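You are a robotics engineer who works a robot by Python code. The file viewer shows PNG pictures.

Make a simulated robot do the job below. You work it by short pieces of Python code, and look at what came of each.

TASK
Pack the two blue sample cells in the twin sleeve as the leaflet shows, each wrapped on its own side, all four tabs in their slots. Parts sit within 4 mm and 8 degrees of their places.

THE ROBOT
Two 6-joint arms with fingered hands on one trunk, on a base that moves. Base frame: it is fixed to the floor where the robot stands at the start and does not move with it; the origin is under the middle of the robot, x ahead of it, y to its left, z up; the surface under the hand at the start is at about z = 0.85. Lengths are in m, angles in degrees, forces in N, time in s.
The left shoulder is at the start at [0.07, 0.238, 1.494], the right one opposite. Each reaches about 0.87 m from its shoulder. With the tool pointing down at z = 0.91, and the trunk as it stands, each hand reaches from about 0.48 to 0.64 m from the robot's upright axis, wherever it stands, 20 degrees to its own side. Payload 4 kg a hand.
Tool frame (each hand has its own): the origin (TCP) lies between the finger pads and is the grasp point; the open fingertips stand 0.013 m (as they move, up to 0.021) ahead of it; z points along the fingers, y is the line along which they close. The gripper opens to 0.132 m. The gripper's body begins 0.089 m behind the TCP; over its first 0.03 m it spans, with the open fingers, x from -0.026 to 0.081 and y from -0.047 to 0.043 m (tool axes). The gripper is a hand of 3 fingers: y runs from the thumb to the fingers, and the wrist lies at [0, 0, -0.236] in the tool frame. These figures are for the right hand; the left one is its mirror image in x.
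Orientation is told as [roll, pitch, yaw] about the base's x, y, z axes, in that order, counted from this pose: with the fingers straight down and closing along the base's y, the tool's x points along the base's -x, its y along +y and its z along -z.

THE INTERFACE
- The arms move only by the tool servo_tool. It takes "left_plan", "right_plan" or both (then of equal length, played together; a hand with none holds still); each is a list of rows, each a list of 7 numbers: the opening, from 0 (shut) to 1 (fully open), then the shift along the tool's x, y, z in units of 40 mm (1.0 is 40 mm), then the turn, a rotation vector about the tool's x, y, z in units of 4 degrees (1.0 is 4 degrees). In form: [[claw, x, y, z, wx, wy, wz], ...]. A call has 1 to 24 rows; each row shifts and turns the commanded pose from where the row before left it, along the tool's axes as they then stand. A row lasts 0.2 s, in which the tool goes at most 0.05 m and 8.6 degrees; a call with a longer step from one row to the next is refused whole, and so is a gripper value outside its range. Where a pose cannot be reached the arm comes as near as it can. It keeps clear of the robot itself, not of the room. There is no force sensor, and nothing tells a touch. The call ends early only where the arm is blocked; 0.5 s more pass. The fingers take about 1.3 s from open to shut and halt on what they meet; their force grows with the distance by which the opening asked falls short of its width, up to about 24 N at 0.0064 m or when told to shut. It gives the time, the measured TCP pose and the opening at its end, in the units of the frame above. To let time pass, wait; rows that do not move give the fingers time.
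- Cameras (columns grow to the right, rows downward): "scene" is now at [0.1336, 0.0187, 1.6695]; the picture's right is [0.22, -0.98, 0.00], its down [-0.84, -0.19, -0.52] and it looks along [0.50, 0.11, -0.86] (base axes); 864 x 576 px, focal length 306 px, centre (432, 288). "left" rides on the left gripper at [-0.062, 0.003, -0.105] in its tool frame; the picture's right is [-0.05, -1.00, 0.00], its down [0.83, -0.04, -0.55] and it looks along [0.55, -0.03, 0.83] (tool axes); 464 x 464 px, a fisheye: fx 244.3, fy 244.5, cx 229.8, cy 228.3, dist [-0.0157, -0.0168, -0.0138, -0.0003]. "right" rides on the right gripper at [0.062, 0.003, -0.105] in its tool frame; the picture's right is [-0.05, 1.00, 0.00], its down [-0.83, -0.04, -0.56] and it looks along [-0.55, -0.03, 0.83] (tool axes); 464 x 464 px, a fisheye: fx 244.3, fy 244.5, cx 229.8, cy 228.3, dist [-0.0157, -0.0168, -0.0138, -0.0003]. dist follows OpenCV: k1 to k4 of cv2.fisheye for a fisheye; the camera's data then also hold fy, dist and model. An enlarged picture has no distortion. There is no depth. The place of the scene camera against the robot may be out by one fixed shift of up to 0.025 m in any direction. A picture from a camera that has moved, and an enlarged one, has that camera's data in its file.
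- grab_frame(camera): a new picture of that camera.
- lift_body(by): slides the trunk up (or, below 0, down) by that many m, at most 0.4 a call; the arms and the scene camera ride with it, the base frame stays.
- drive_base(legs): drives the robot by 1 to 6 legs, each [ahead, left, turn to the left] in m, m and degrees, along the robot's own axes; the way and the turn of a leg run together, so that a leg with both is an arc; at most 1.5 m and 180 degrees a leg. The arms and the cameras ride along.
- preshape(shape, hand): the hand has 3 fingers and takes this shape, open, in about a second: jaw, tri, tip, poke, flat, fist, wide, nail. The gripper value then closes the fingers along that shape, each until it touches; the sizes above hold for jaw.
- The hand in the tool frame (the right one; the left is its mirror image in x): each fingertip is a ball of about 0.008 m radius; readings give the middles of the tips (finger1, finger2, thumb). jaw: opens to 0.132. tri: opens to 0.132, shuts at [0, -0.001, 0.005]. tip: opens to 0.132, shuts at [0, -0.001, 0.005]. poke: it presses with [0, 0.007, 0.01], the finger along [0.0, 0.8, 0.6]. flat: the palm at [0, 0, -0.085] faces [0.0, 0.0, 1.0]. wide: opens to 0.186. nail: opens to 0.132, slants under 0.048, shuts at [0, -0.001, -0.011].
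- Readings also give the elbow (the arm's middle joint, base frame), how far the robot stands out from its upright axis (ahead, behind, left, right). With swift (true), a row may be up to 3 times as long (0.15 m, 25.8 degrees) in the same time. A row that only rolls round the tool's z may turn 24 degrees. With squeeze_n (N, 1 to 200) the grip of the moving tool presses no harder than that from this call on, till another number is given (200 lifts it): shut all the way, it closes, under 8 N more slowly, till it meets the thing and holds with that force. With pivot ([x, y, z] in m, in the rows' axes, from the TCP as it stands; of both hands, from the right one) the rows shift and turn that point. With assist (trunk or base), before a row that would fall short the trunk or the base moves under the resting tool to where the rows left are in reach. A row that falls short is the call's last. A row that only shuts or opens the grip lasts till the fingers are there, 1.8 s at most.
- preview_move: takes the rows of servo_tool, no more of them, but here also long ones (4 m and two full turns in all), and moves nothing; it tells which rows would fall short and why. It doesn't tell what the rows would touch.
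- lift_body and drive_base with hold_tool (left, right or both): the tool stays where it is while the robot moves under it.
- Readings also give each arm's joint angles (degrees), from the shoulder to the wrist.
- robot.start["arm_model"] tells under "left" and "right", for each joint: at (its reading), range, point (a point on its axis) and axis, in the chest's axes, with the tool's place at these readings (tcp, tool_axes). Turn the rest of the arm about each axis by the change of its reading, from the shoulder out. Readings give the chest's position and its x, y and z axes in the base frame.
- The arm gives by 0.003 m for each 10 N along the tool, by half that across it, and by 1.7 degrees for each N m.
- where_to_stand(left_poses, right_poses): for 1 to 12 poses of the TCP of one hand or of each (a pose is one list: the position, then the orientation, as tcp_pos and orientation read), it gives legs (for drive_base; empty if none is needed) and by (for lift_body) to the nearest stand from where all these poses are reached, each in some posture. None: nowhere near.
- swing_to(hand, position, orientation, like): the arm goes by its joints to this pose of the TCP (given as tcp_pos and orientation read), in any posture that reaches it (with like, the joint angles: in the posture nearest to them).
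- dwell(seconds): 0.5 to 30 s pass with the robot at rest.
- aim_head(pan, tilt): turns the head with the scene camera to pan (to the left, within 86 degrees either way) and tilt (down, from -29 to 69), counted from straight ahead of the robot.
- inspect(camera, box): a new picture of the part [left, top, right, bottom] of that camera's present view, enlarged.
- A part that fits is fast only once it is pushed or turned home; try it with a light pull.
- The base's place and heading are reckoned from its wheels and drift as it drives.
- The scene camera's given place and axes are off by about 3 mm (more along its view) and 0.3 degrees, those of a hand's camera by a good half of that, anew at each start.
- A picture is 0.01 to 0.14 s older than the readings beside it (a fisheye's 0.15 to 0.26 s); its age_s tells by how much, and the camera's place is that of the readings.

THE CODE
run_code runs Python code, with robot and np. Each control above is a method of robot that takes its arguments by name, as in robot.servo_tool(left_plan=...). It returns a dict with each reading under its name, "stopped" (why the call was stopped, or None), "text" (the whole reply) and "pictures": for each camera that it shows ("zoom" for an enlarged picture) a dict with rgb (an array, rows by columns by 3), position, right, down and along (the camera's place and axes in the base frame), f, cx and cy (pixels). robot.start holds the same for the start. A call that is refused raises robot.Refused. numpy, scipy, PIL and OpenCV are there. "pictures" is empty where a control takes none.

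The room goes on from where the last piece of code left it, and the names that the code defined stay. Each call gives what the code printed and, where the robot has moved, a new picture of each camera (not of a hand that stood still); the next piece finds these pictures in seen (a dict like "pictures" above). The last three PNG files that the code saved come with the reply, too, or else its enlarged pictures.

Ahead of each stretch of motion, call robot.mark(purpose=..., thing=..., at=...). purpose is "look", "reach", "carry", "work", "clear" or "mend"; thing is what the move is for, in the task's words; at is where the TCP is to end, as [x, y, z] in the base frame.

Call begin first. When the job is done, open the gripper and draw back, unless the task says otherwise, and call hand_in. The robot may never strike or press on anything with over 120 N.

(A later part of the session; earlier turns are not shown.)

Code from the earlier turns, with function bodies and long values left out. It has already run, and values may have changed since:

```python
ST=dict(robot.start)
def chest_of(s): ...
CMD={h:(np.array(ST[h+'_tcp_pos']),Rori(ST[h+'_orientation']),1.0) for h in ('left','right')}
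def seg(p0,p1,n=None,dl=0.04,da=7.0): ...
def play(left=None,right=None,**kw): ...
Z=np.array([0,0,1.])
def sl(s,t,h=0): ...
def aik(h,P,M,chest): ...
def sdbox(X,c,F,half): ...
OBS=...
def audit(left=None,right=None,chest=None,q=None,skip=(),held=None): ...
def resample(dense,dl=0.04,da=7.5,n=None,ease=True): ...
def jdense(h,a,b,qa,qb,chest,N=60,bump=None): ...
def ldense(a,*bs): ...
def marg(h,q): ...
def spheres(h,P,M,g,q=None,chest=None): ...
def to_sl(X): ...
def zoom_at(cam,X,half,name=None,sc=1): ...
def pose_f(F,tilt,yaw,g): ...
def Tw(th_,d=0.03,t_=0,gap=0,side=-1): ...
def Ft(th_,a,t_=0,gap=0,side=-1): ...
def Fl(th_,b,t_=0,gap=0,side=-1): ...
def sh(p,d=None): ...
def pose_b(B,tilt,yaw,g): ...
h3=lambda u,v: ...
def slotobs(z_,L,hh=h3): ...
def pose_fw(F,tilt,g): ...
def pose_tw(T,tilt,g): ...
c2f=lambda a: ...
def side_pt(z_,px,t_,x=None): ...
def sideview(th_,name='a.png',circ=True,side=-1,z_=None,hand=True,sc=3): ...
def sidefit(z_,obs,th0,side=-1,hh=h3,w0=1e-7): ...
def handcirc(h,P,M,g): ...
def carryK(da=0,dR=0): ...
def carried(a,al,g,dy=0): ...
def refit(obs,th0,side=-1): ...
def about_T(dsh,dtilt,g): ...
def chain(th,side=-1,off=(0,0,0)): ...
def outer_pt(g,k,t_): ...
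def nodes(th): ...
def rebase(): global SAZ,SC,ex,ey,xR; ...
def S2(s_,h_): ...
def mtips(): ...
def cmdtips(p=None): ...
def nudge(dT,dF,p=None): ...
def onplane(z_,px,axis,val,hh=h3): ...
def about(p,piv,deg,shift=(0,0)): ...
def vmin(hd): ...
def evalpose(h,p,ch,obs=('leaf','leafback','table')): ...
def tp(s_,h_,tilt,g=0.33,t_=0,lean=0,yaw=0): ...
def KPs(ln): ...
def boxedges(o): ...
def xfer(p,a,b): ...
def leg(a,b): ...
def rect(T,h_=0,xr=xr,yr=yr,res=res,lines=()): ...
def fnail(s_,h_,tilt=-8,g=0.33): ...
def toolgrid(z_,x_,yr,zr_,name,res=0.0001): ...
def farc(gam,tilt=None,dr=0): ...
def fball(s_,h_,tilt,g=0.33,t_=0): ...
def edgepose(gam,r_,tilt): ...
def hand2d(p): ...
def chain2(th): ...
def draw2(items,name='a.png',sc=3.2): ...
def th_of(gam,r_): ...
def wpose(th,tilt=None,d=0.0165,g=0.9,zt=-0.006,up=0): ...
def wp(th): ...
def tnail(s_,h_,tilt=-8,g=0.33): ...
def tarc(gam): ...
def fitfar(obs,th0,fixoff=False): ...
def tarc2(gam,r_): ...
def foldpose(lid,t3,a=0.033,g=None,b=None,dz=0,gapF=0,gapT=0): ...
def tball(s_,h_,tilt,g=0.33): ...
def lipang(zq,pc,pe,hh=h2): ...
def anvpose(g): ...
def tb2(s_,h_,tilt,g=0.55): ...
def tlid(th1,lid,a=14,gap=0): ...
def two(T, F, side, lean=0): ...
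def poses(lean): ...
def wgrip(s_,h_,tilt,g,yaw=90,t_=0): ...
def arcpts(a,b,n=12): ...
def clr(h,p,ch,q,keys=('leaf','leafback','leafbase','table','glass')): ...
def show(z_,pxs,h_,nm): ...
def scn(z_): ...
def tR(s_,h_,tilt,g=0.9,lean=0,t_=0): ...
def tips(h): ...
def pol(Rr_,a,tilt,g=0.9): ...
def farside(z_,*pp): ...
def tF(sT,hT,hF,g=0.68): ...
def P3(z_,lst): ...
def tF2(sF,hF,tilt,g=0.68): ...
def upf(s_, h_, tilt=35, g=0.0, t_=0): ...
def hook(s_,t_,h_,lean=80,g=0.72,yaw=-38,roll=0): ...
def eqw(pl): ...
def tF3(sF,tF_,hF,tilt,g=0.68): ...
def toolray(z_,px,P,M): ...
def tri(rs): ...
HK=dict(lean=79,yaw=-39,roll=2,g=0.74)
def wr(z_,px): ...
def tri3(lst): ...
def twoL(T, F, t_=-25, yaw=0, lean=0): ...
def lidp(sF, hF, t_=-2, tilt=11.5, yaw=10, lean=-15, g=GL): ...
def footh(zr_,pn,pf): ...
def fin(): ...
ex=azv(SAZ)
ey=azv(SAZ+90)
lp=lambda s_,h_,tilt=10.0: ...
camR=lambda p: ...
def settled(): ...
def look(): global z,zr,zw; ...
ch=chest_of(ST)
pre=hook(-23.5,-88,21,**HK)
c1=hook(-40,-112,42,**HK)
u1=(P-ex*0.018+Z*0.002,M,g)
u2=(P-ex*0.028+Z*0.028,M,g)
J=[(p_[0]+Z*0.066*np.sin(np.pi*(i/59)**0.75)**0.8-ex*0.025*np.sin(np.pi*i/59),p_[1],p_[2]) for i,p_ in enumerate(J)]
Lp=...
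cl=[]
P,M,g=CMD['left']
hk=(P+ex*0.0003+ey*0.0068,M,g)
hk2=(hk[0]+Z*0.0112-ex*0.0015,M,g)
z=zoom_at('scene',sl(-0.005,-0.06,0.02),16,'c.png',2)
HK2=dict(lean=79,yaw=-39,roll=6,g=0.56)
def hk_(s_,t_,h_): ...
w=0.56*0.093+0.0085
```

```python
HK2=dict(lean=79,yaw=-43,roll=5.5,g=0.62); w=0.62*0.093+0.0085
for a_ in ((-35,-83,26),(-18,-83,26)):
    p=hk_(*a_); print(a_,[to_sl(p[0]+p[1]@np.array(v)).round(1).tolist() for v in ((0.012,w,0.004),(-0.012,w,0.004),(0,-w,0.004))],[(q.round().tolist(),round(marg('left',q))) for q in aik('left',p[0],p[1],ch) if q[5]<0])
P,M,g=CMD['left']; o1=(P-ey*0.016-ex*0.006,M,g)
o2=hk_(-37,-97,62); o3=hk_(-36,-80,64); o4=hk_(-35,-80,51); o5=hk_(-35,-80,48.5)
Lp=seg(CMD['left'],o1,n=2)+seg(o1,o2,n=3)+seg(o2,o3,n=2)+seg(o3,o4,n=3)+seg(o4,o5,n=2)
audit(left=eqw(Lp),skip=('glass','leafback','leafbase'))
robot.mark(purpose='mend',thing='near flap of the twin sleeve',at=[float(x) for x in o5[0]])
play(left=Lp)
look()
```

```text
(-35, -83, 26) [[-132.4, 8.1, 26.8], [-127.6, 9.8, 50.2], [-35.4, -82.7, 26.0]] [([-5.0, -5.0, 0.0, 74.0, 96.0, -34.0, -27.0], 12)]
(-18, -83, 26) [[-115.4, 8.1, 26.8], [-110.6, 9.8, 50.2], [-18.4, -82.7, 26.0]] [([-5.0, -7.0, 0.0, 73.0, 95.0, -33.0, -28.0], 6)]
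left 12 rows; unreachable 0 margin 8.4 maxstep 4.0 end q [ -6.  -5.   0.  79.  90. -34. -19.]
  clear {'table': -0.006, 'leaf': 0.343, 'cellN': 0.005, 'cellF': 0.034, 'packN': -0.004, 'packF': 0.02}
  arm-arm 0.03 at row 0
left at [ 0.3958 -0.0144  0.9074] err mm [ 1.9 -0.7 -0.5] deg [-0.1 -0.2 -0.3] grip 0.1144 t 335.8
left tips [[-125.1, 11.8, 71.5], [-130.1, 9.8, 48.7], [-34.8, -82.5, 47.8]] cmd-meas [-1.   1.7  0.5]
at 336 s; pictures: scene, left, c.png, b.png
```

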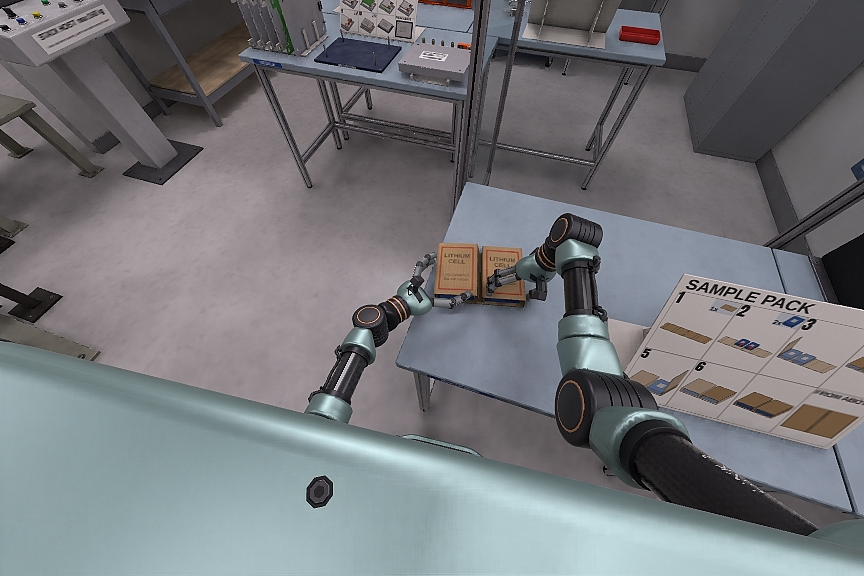

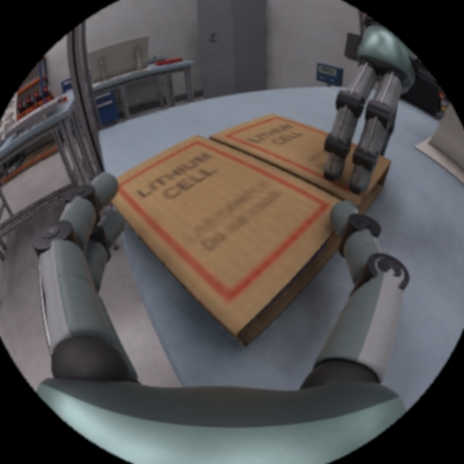

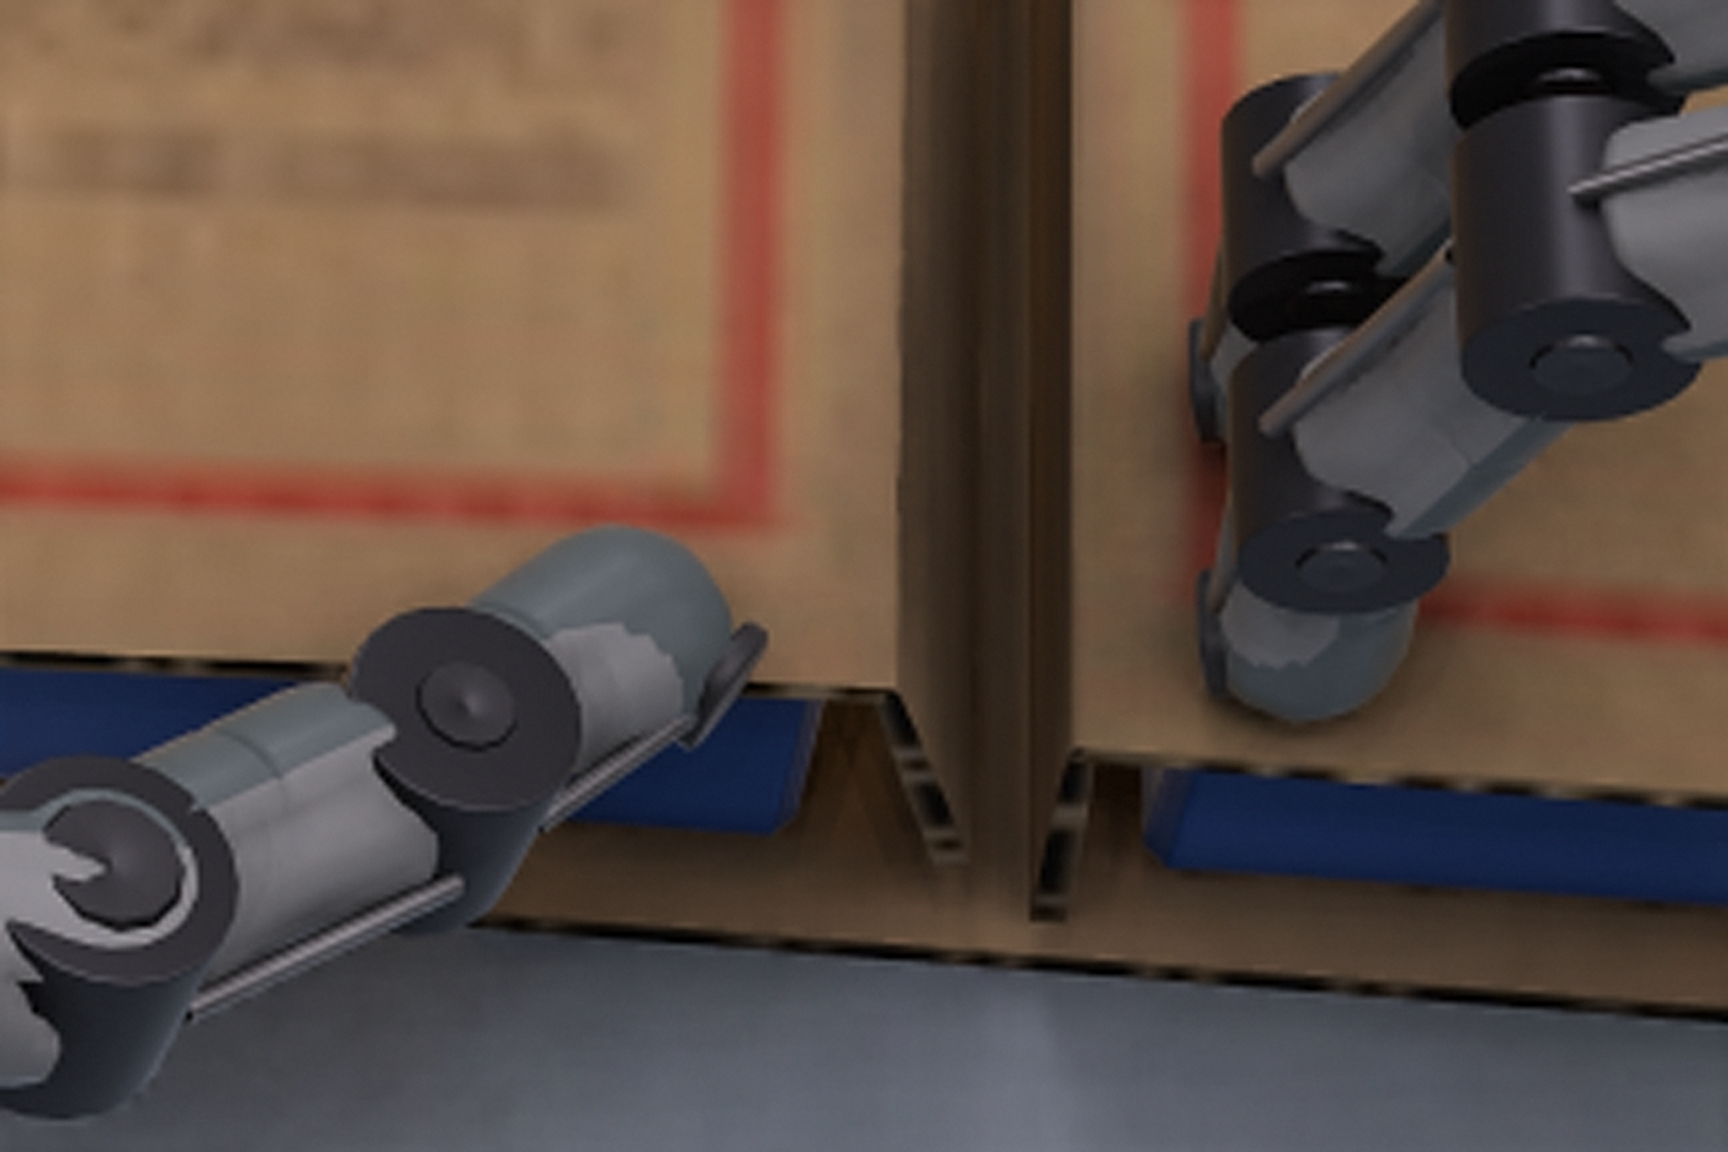

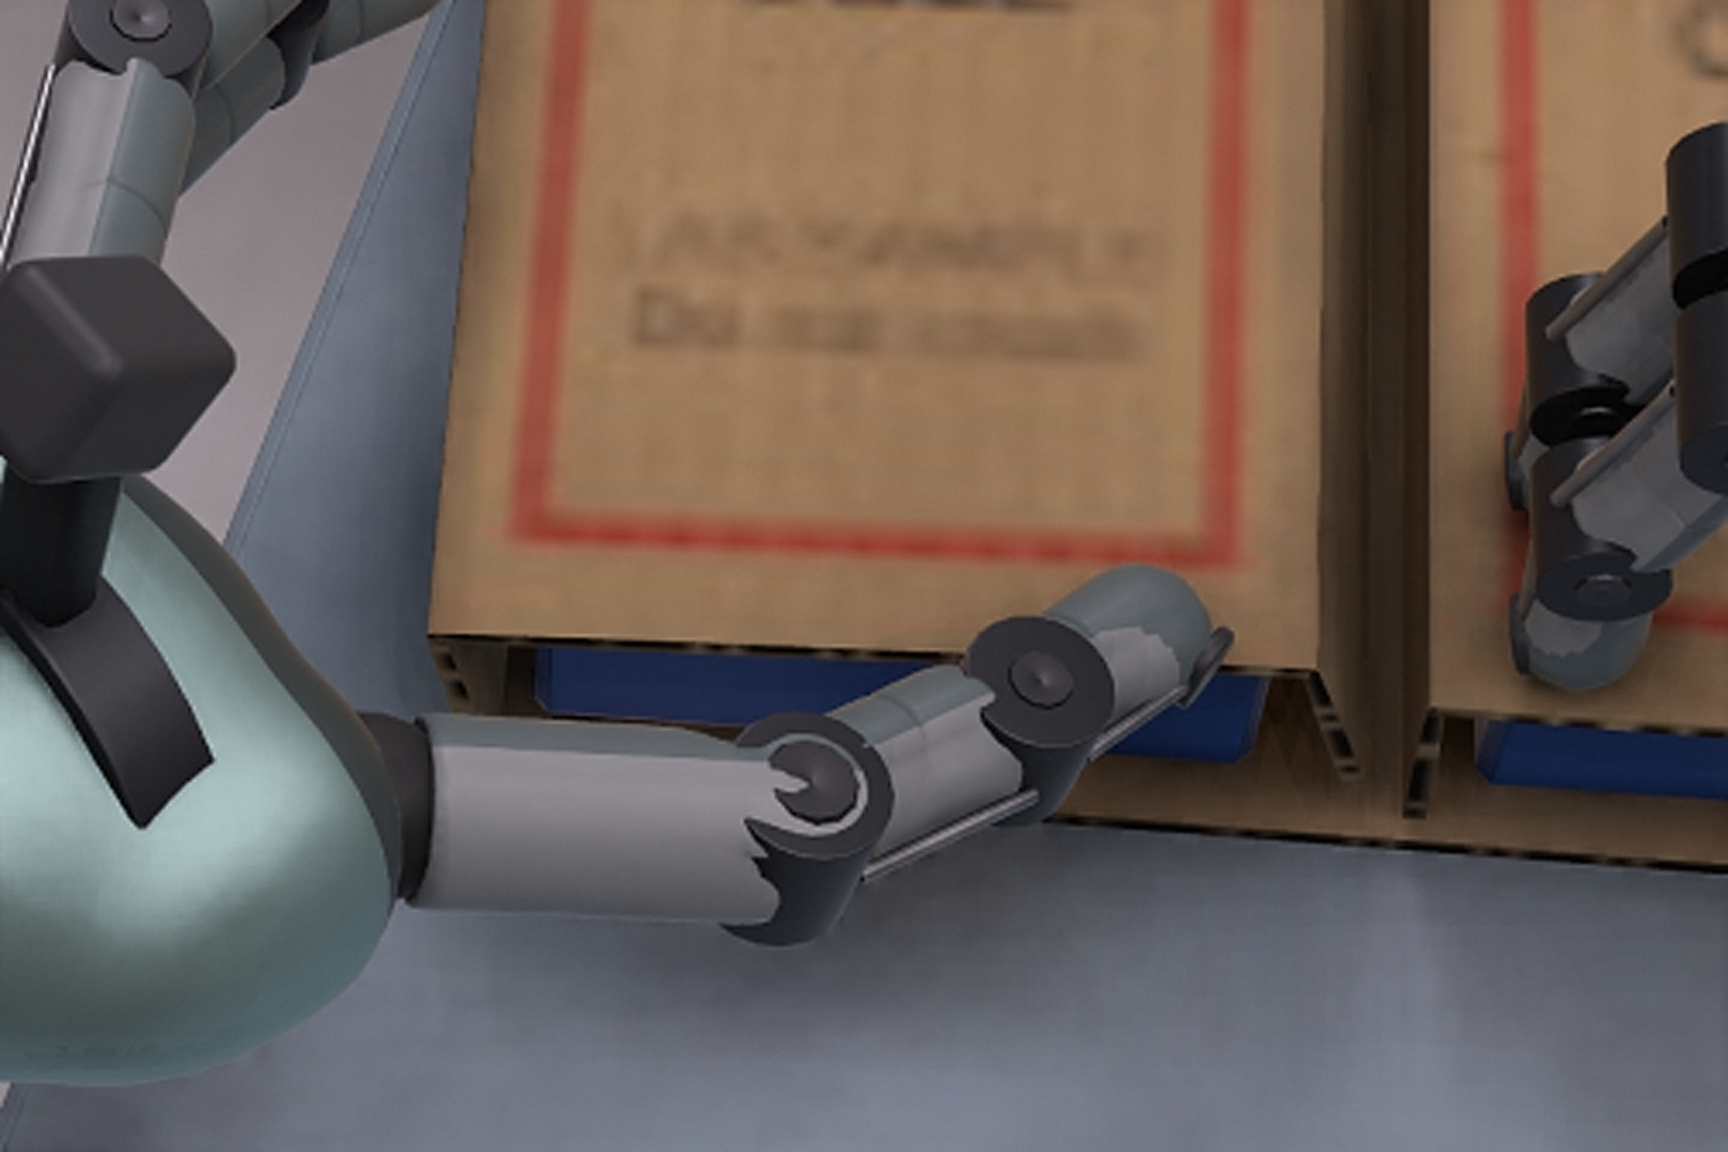

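```python
print(ST['left_fingertips'])
p=hk_(-35,-78.5,44.0)
robot.mark(purpose='work',thing='near flap of the twin sleeve',at=[float(x) for x in p[0]])
play(left=seg(CMD['left'],p,n=3))
look(); print(ST['left_fingertips'])
```

```text
[[-0.0119, 0.0655, 0.0052], [0.0115, 0.0656, 0.0048], [0.0006, -0.0666, 0.0033]]
left at [ 0.3924 -0.0107  0.9027] err mm [-0.6  1.8 -0.7] deg [-0.2 -0.2 -0.3] grip 0.1158 t 336.9
left tips [[-125.6, 16.8, 66.8], [-130.6, 14.8, 44.1], [-35.3, -77.5, 43.1]] cmd-meas [-0.5 -1.8  0.7]
[[-0.0119, 0.0655, 0.0052], [0.0115, 0.0656, 0.0048], [0.0006, -0.0666, 0.0033]]
at 337 s; pictures: scene, left, c.png, b.png
```

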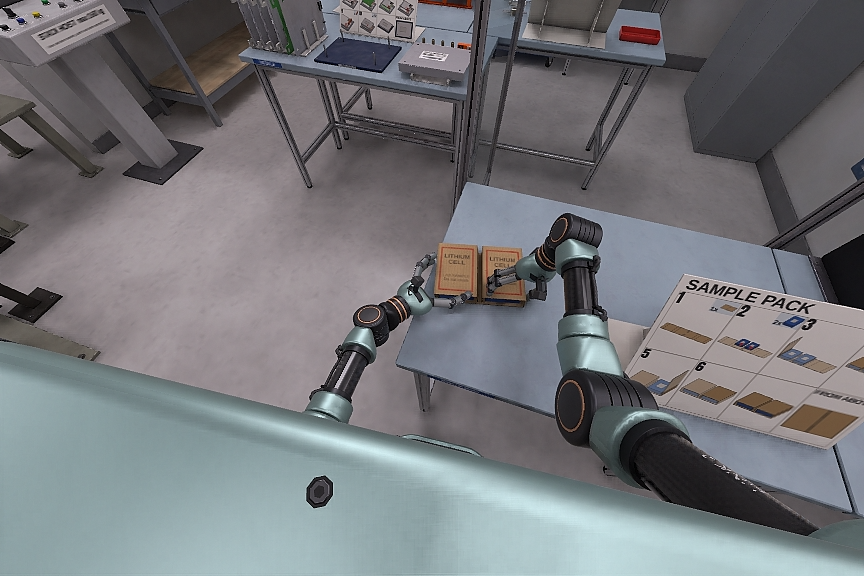

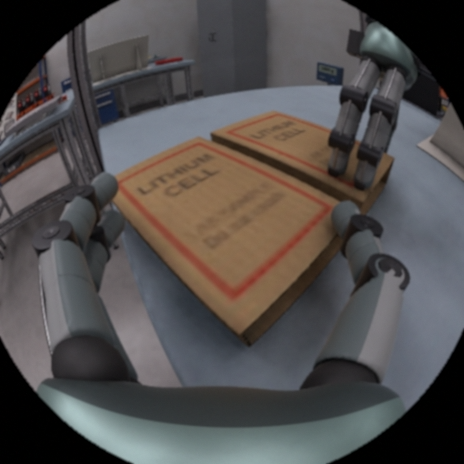

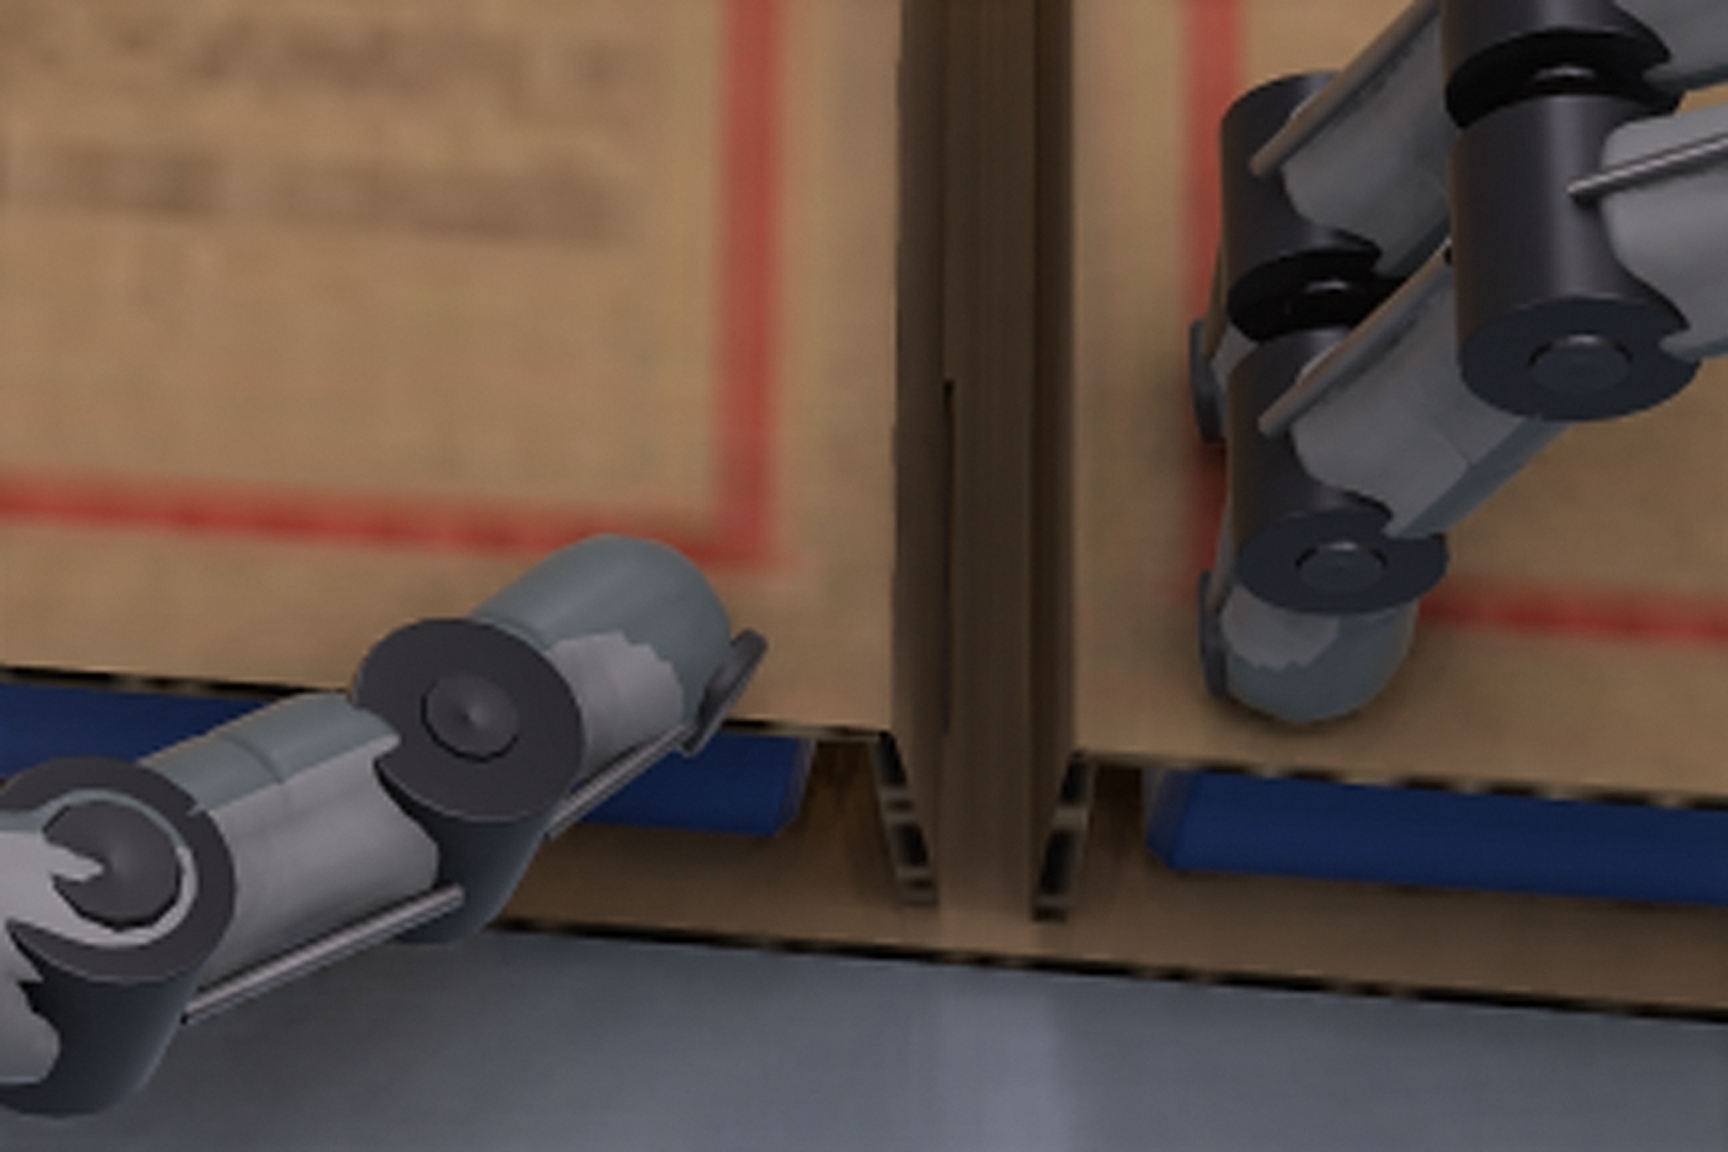

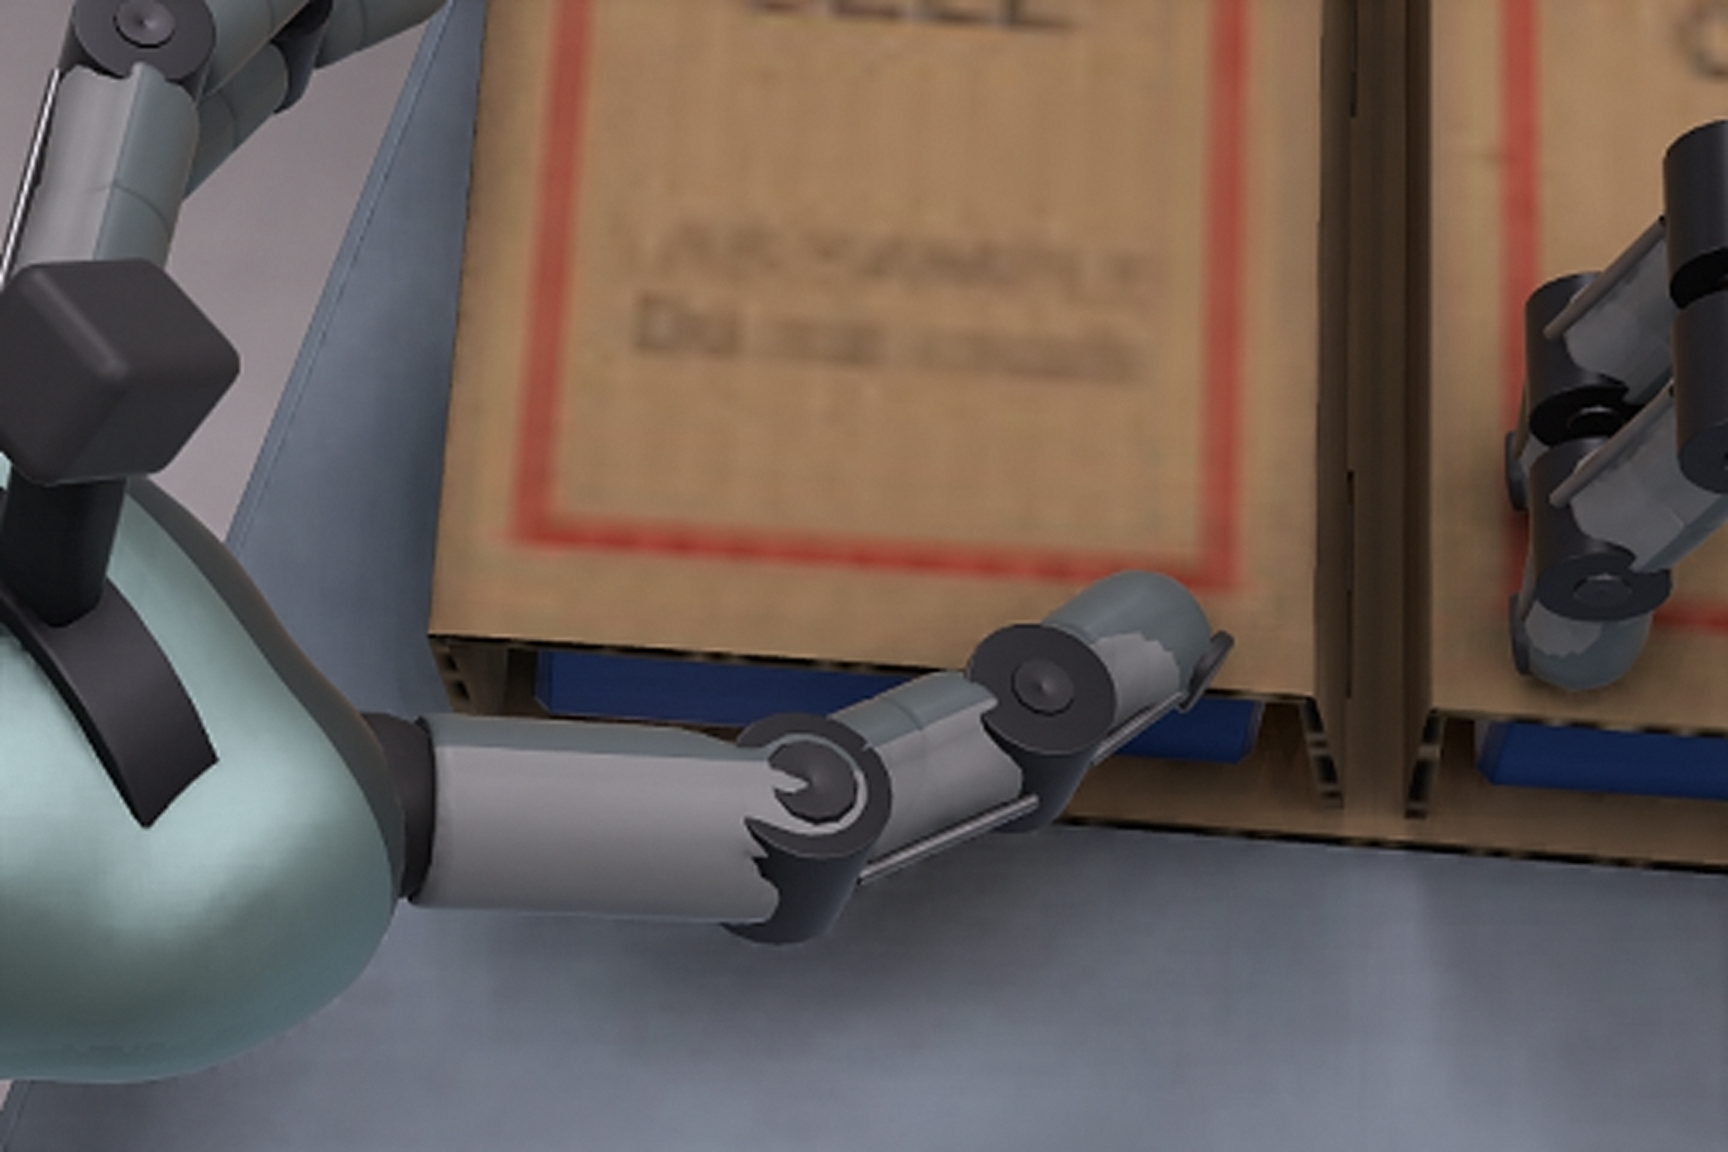

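```python
a1=hk_(-36,-80,48.5); a2=hk_(-39,-96,46); a3=hk_(-39,-97,21); a4=hk_(-38,-82.5,19.5)
Lp=seg(CMD['left'],a1,n=1)+seg(a1,a2,n=2)+seg(a2,a3,n=3)+seg(a3,a4,n=3)
robot.mark(purpose='work',thing='near flap of the twin sleeve',at=[float(x) for x in a4[0]])
play(left=Lp)
look()
zr=zoom_at('right',sl(-0.03,-0.085,0.02),40,'d.png',2)
```

```text
left at [ 0.3929 -0.0171  0.8786] err mm [-0.2  0.4 -0.3] deg [-0.  -0.2 -0.2] grip 0.1157 t 339.1
left tips [[-129.1, 11.3, 42.8], [-134.1, 9.3, 20.0], [-38.9, -81.3, 19.3]] cmd-meas [-0.1 -0.4  0.3]
at 339 s; pictures: scene, left, c.png, b.png, d.png
```

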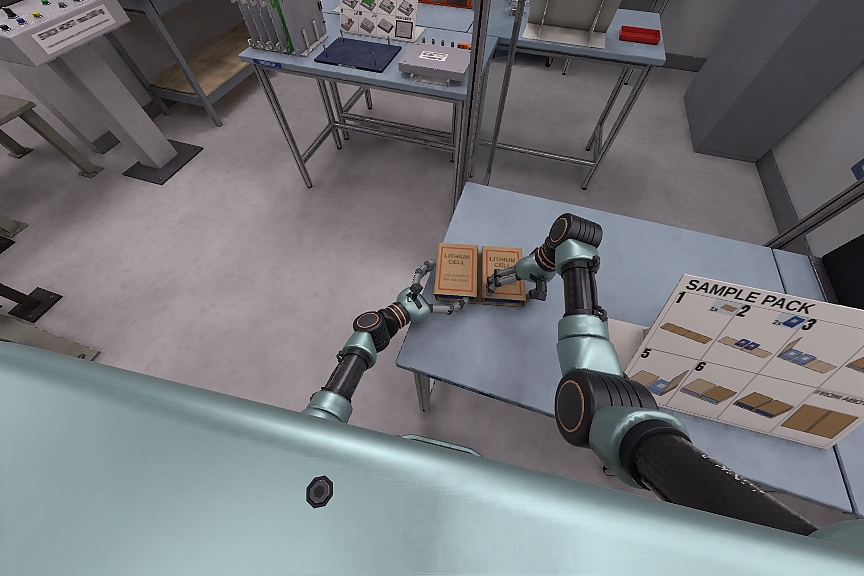

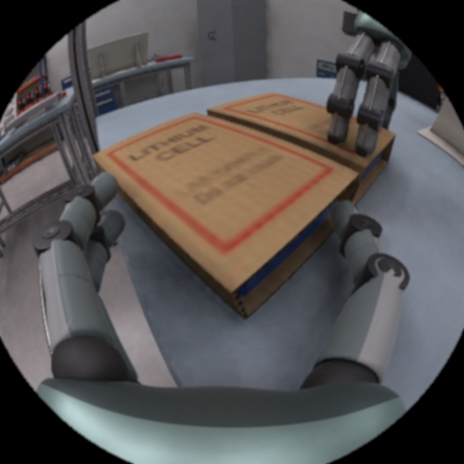

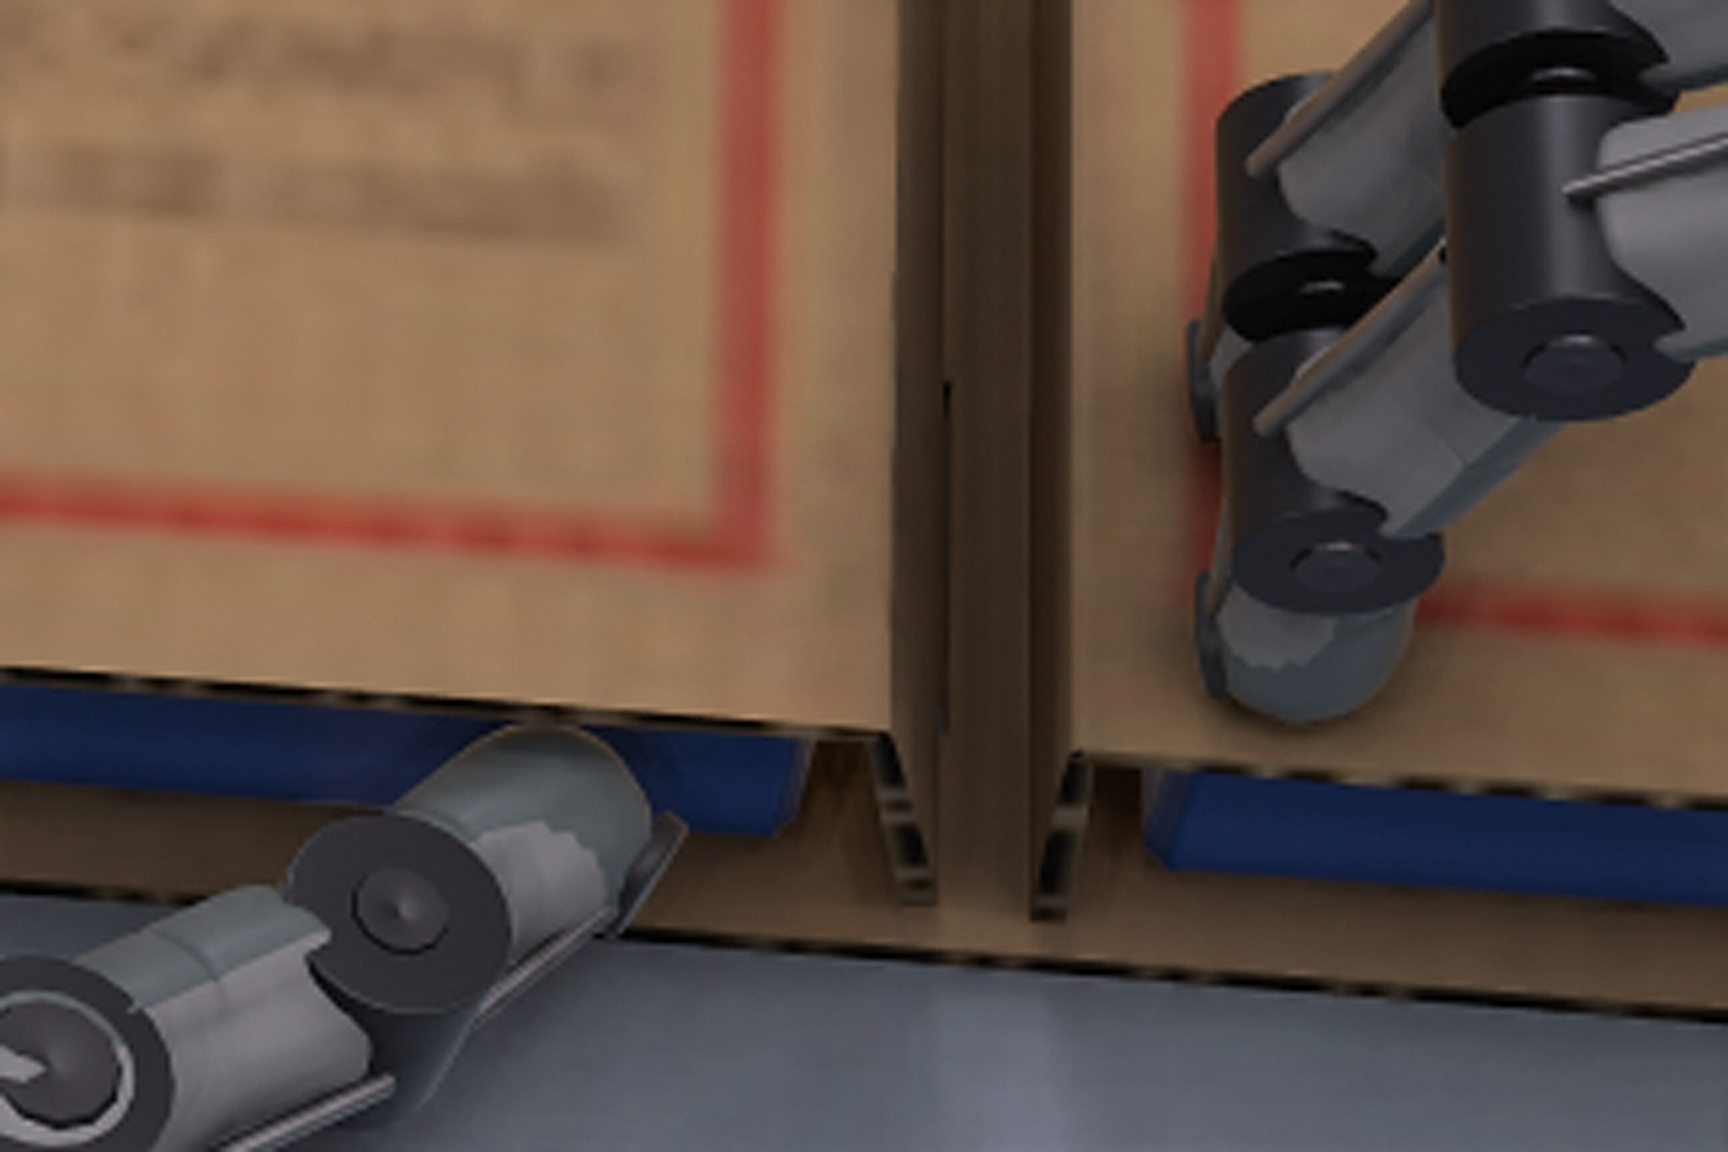

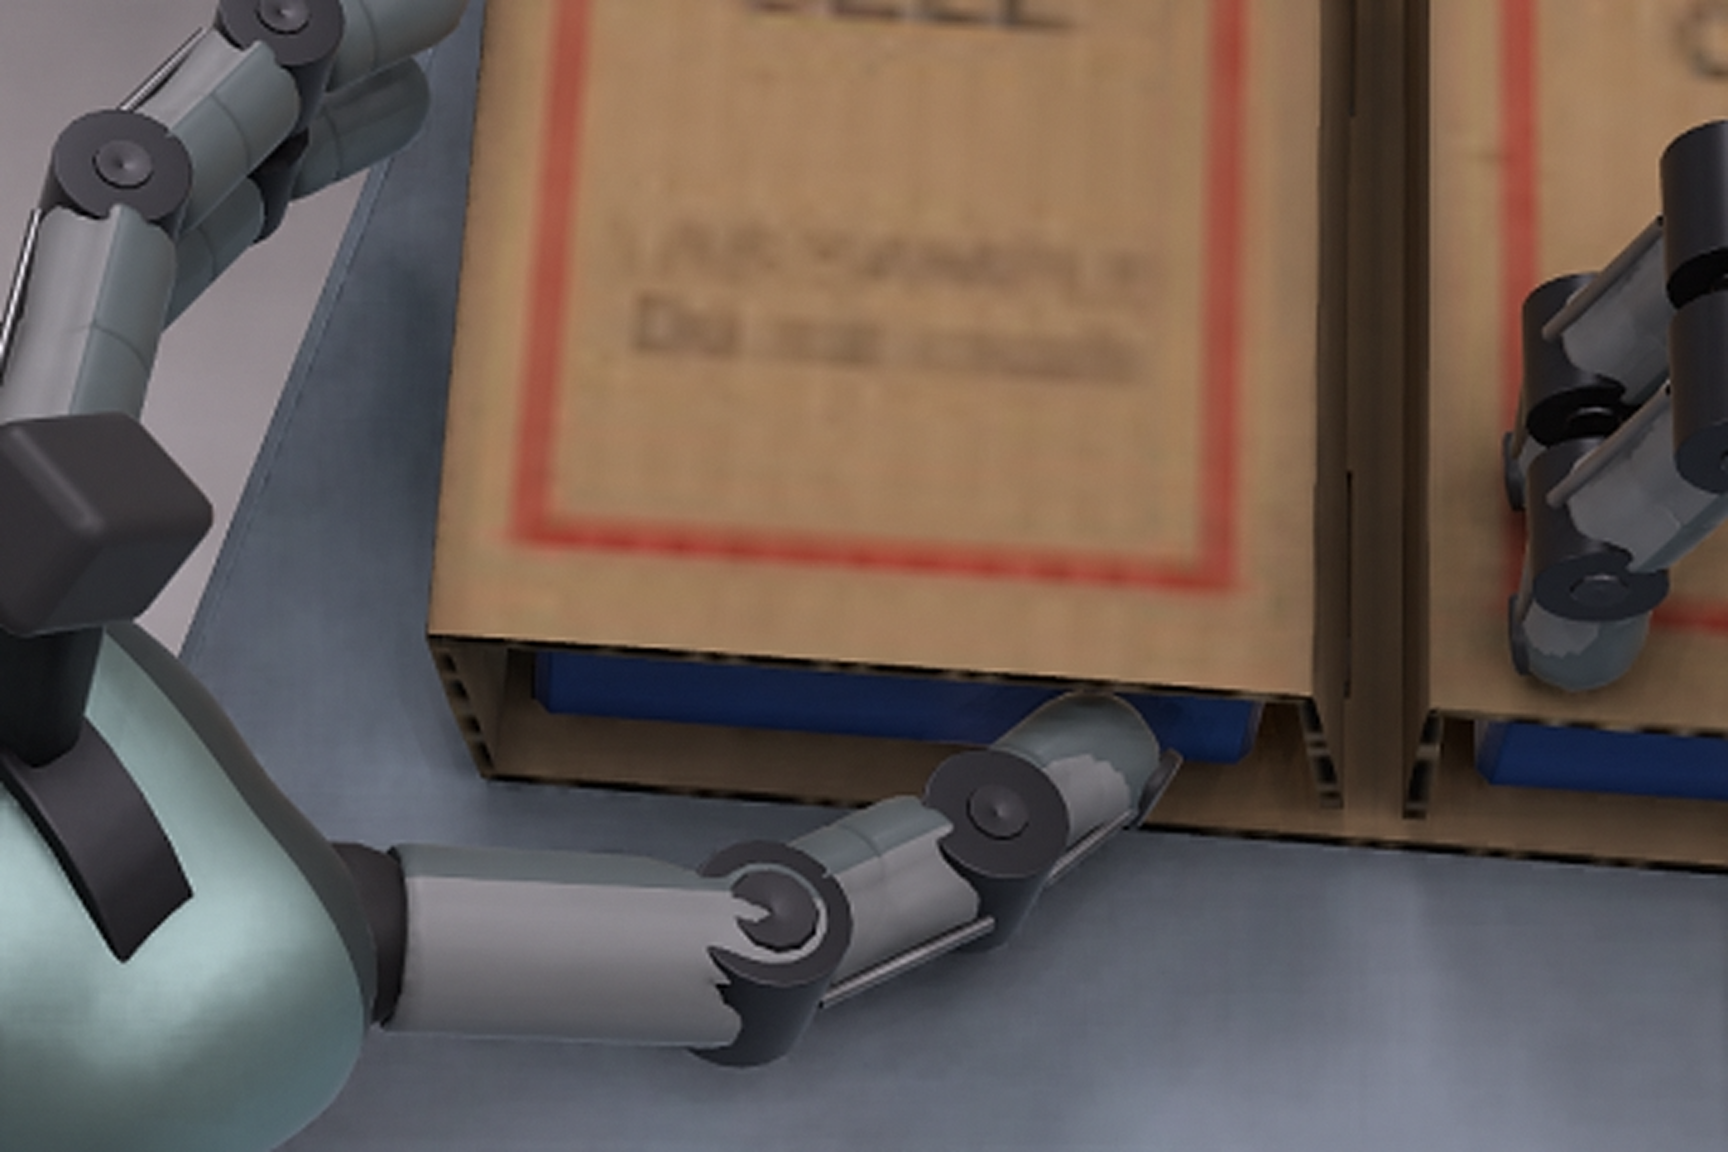

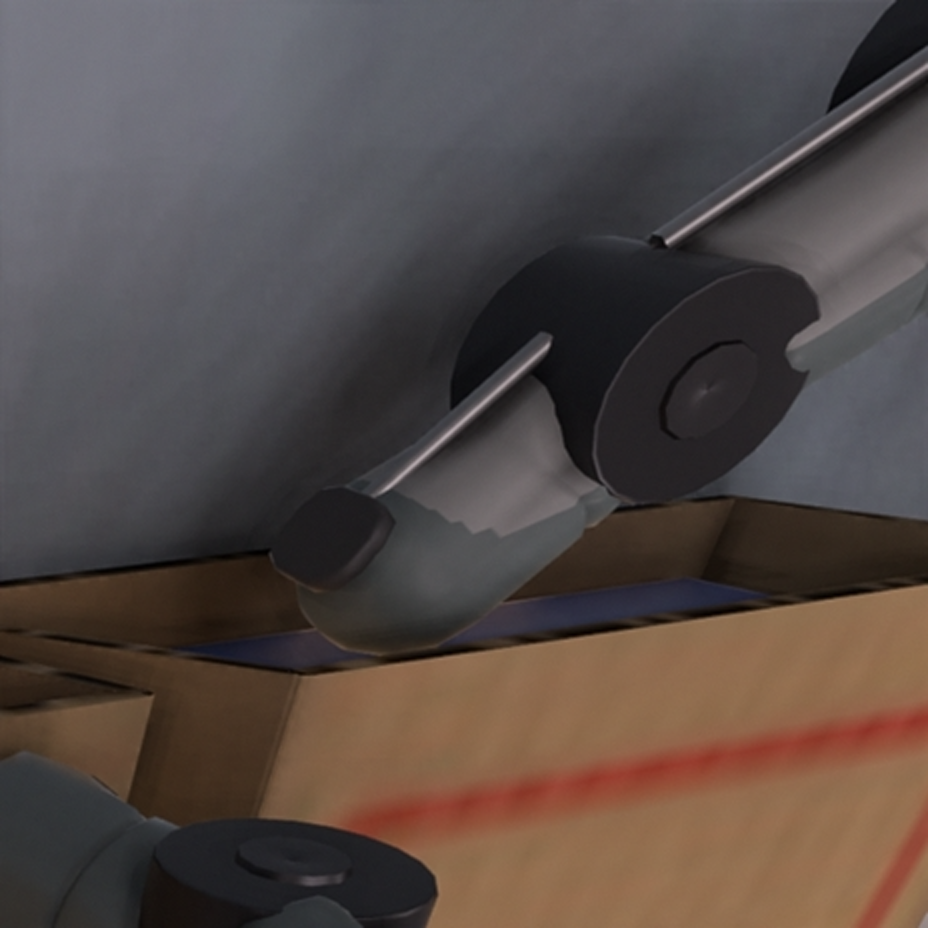

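```python
def apx(z_):
    # near and far apex heights and groove width from the 16-px zoom, sub-pixel
    g=z_['rgb'].astype(float).sum(2); 
    def top(x0,x1,y0,y1):
        ys=[]
        for x in range(x0,x1):
            c=g[y0:y1,x]; ref=np.median(c[:6]); i=np.argmax(c<ref*0.72); ys.append(y0+i-1+(c[i-1]-ref*0.72)/(c[i-1]-c[i]))
        return np.percentile(ys,30)
    return top
p=hk_(-35.5,-82.3,23.7)
robot.mark(purpose='work',thing='near flap of the twin sleeve',at=[float(x) for x in p[0]])
play(left=seg(CMD['left'],p,n=3))
look()
```

```text
left at [ 0.3952 -0.0154  0.8809] err mm [ 0.3  0.4 -2.2] deg [-0.1 -0.2 -0.2] grip 0.1157 t 340.1
left tips [[-126.3, 11.3, 45.1], [-131.2, 9.3, 22.3], [-36.0, -81.4, 21.6]] cmd-meas [-0.4 -0.2  2.2]
at 340 s; pictures: scene, c.png, b.png
```

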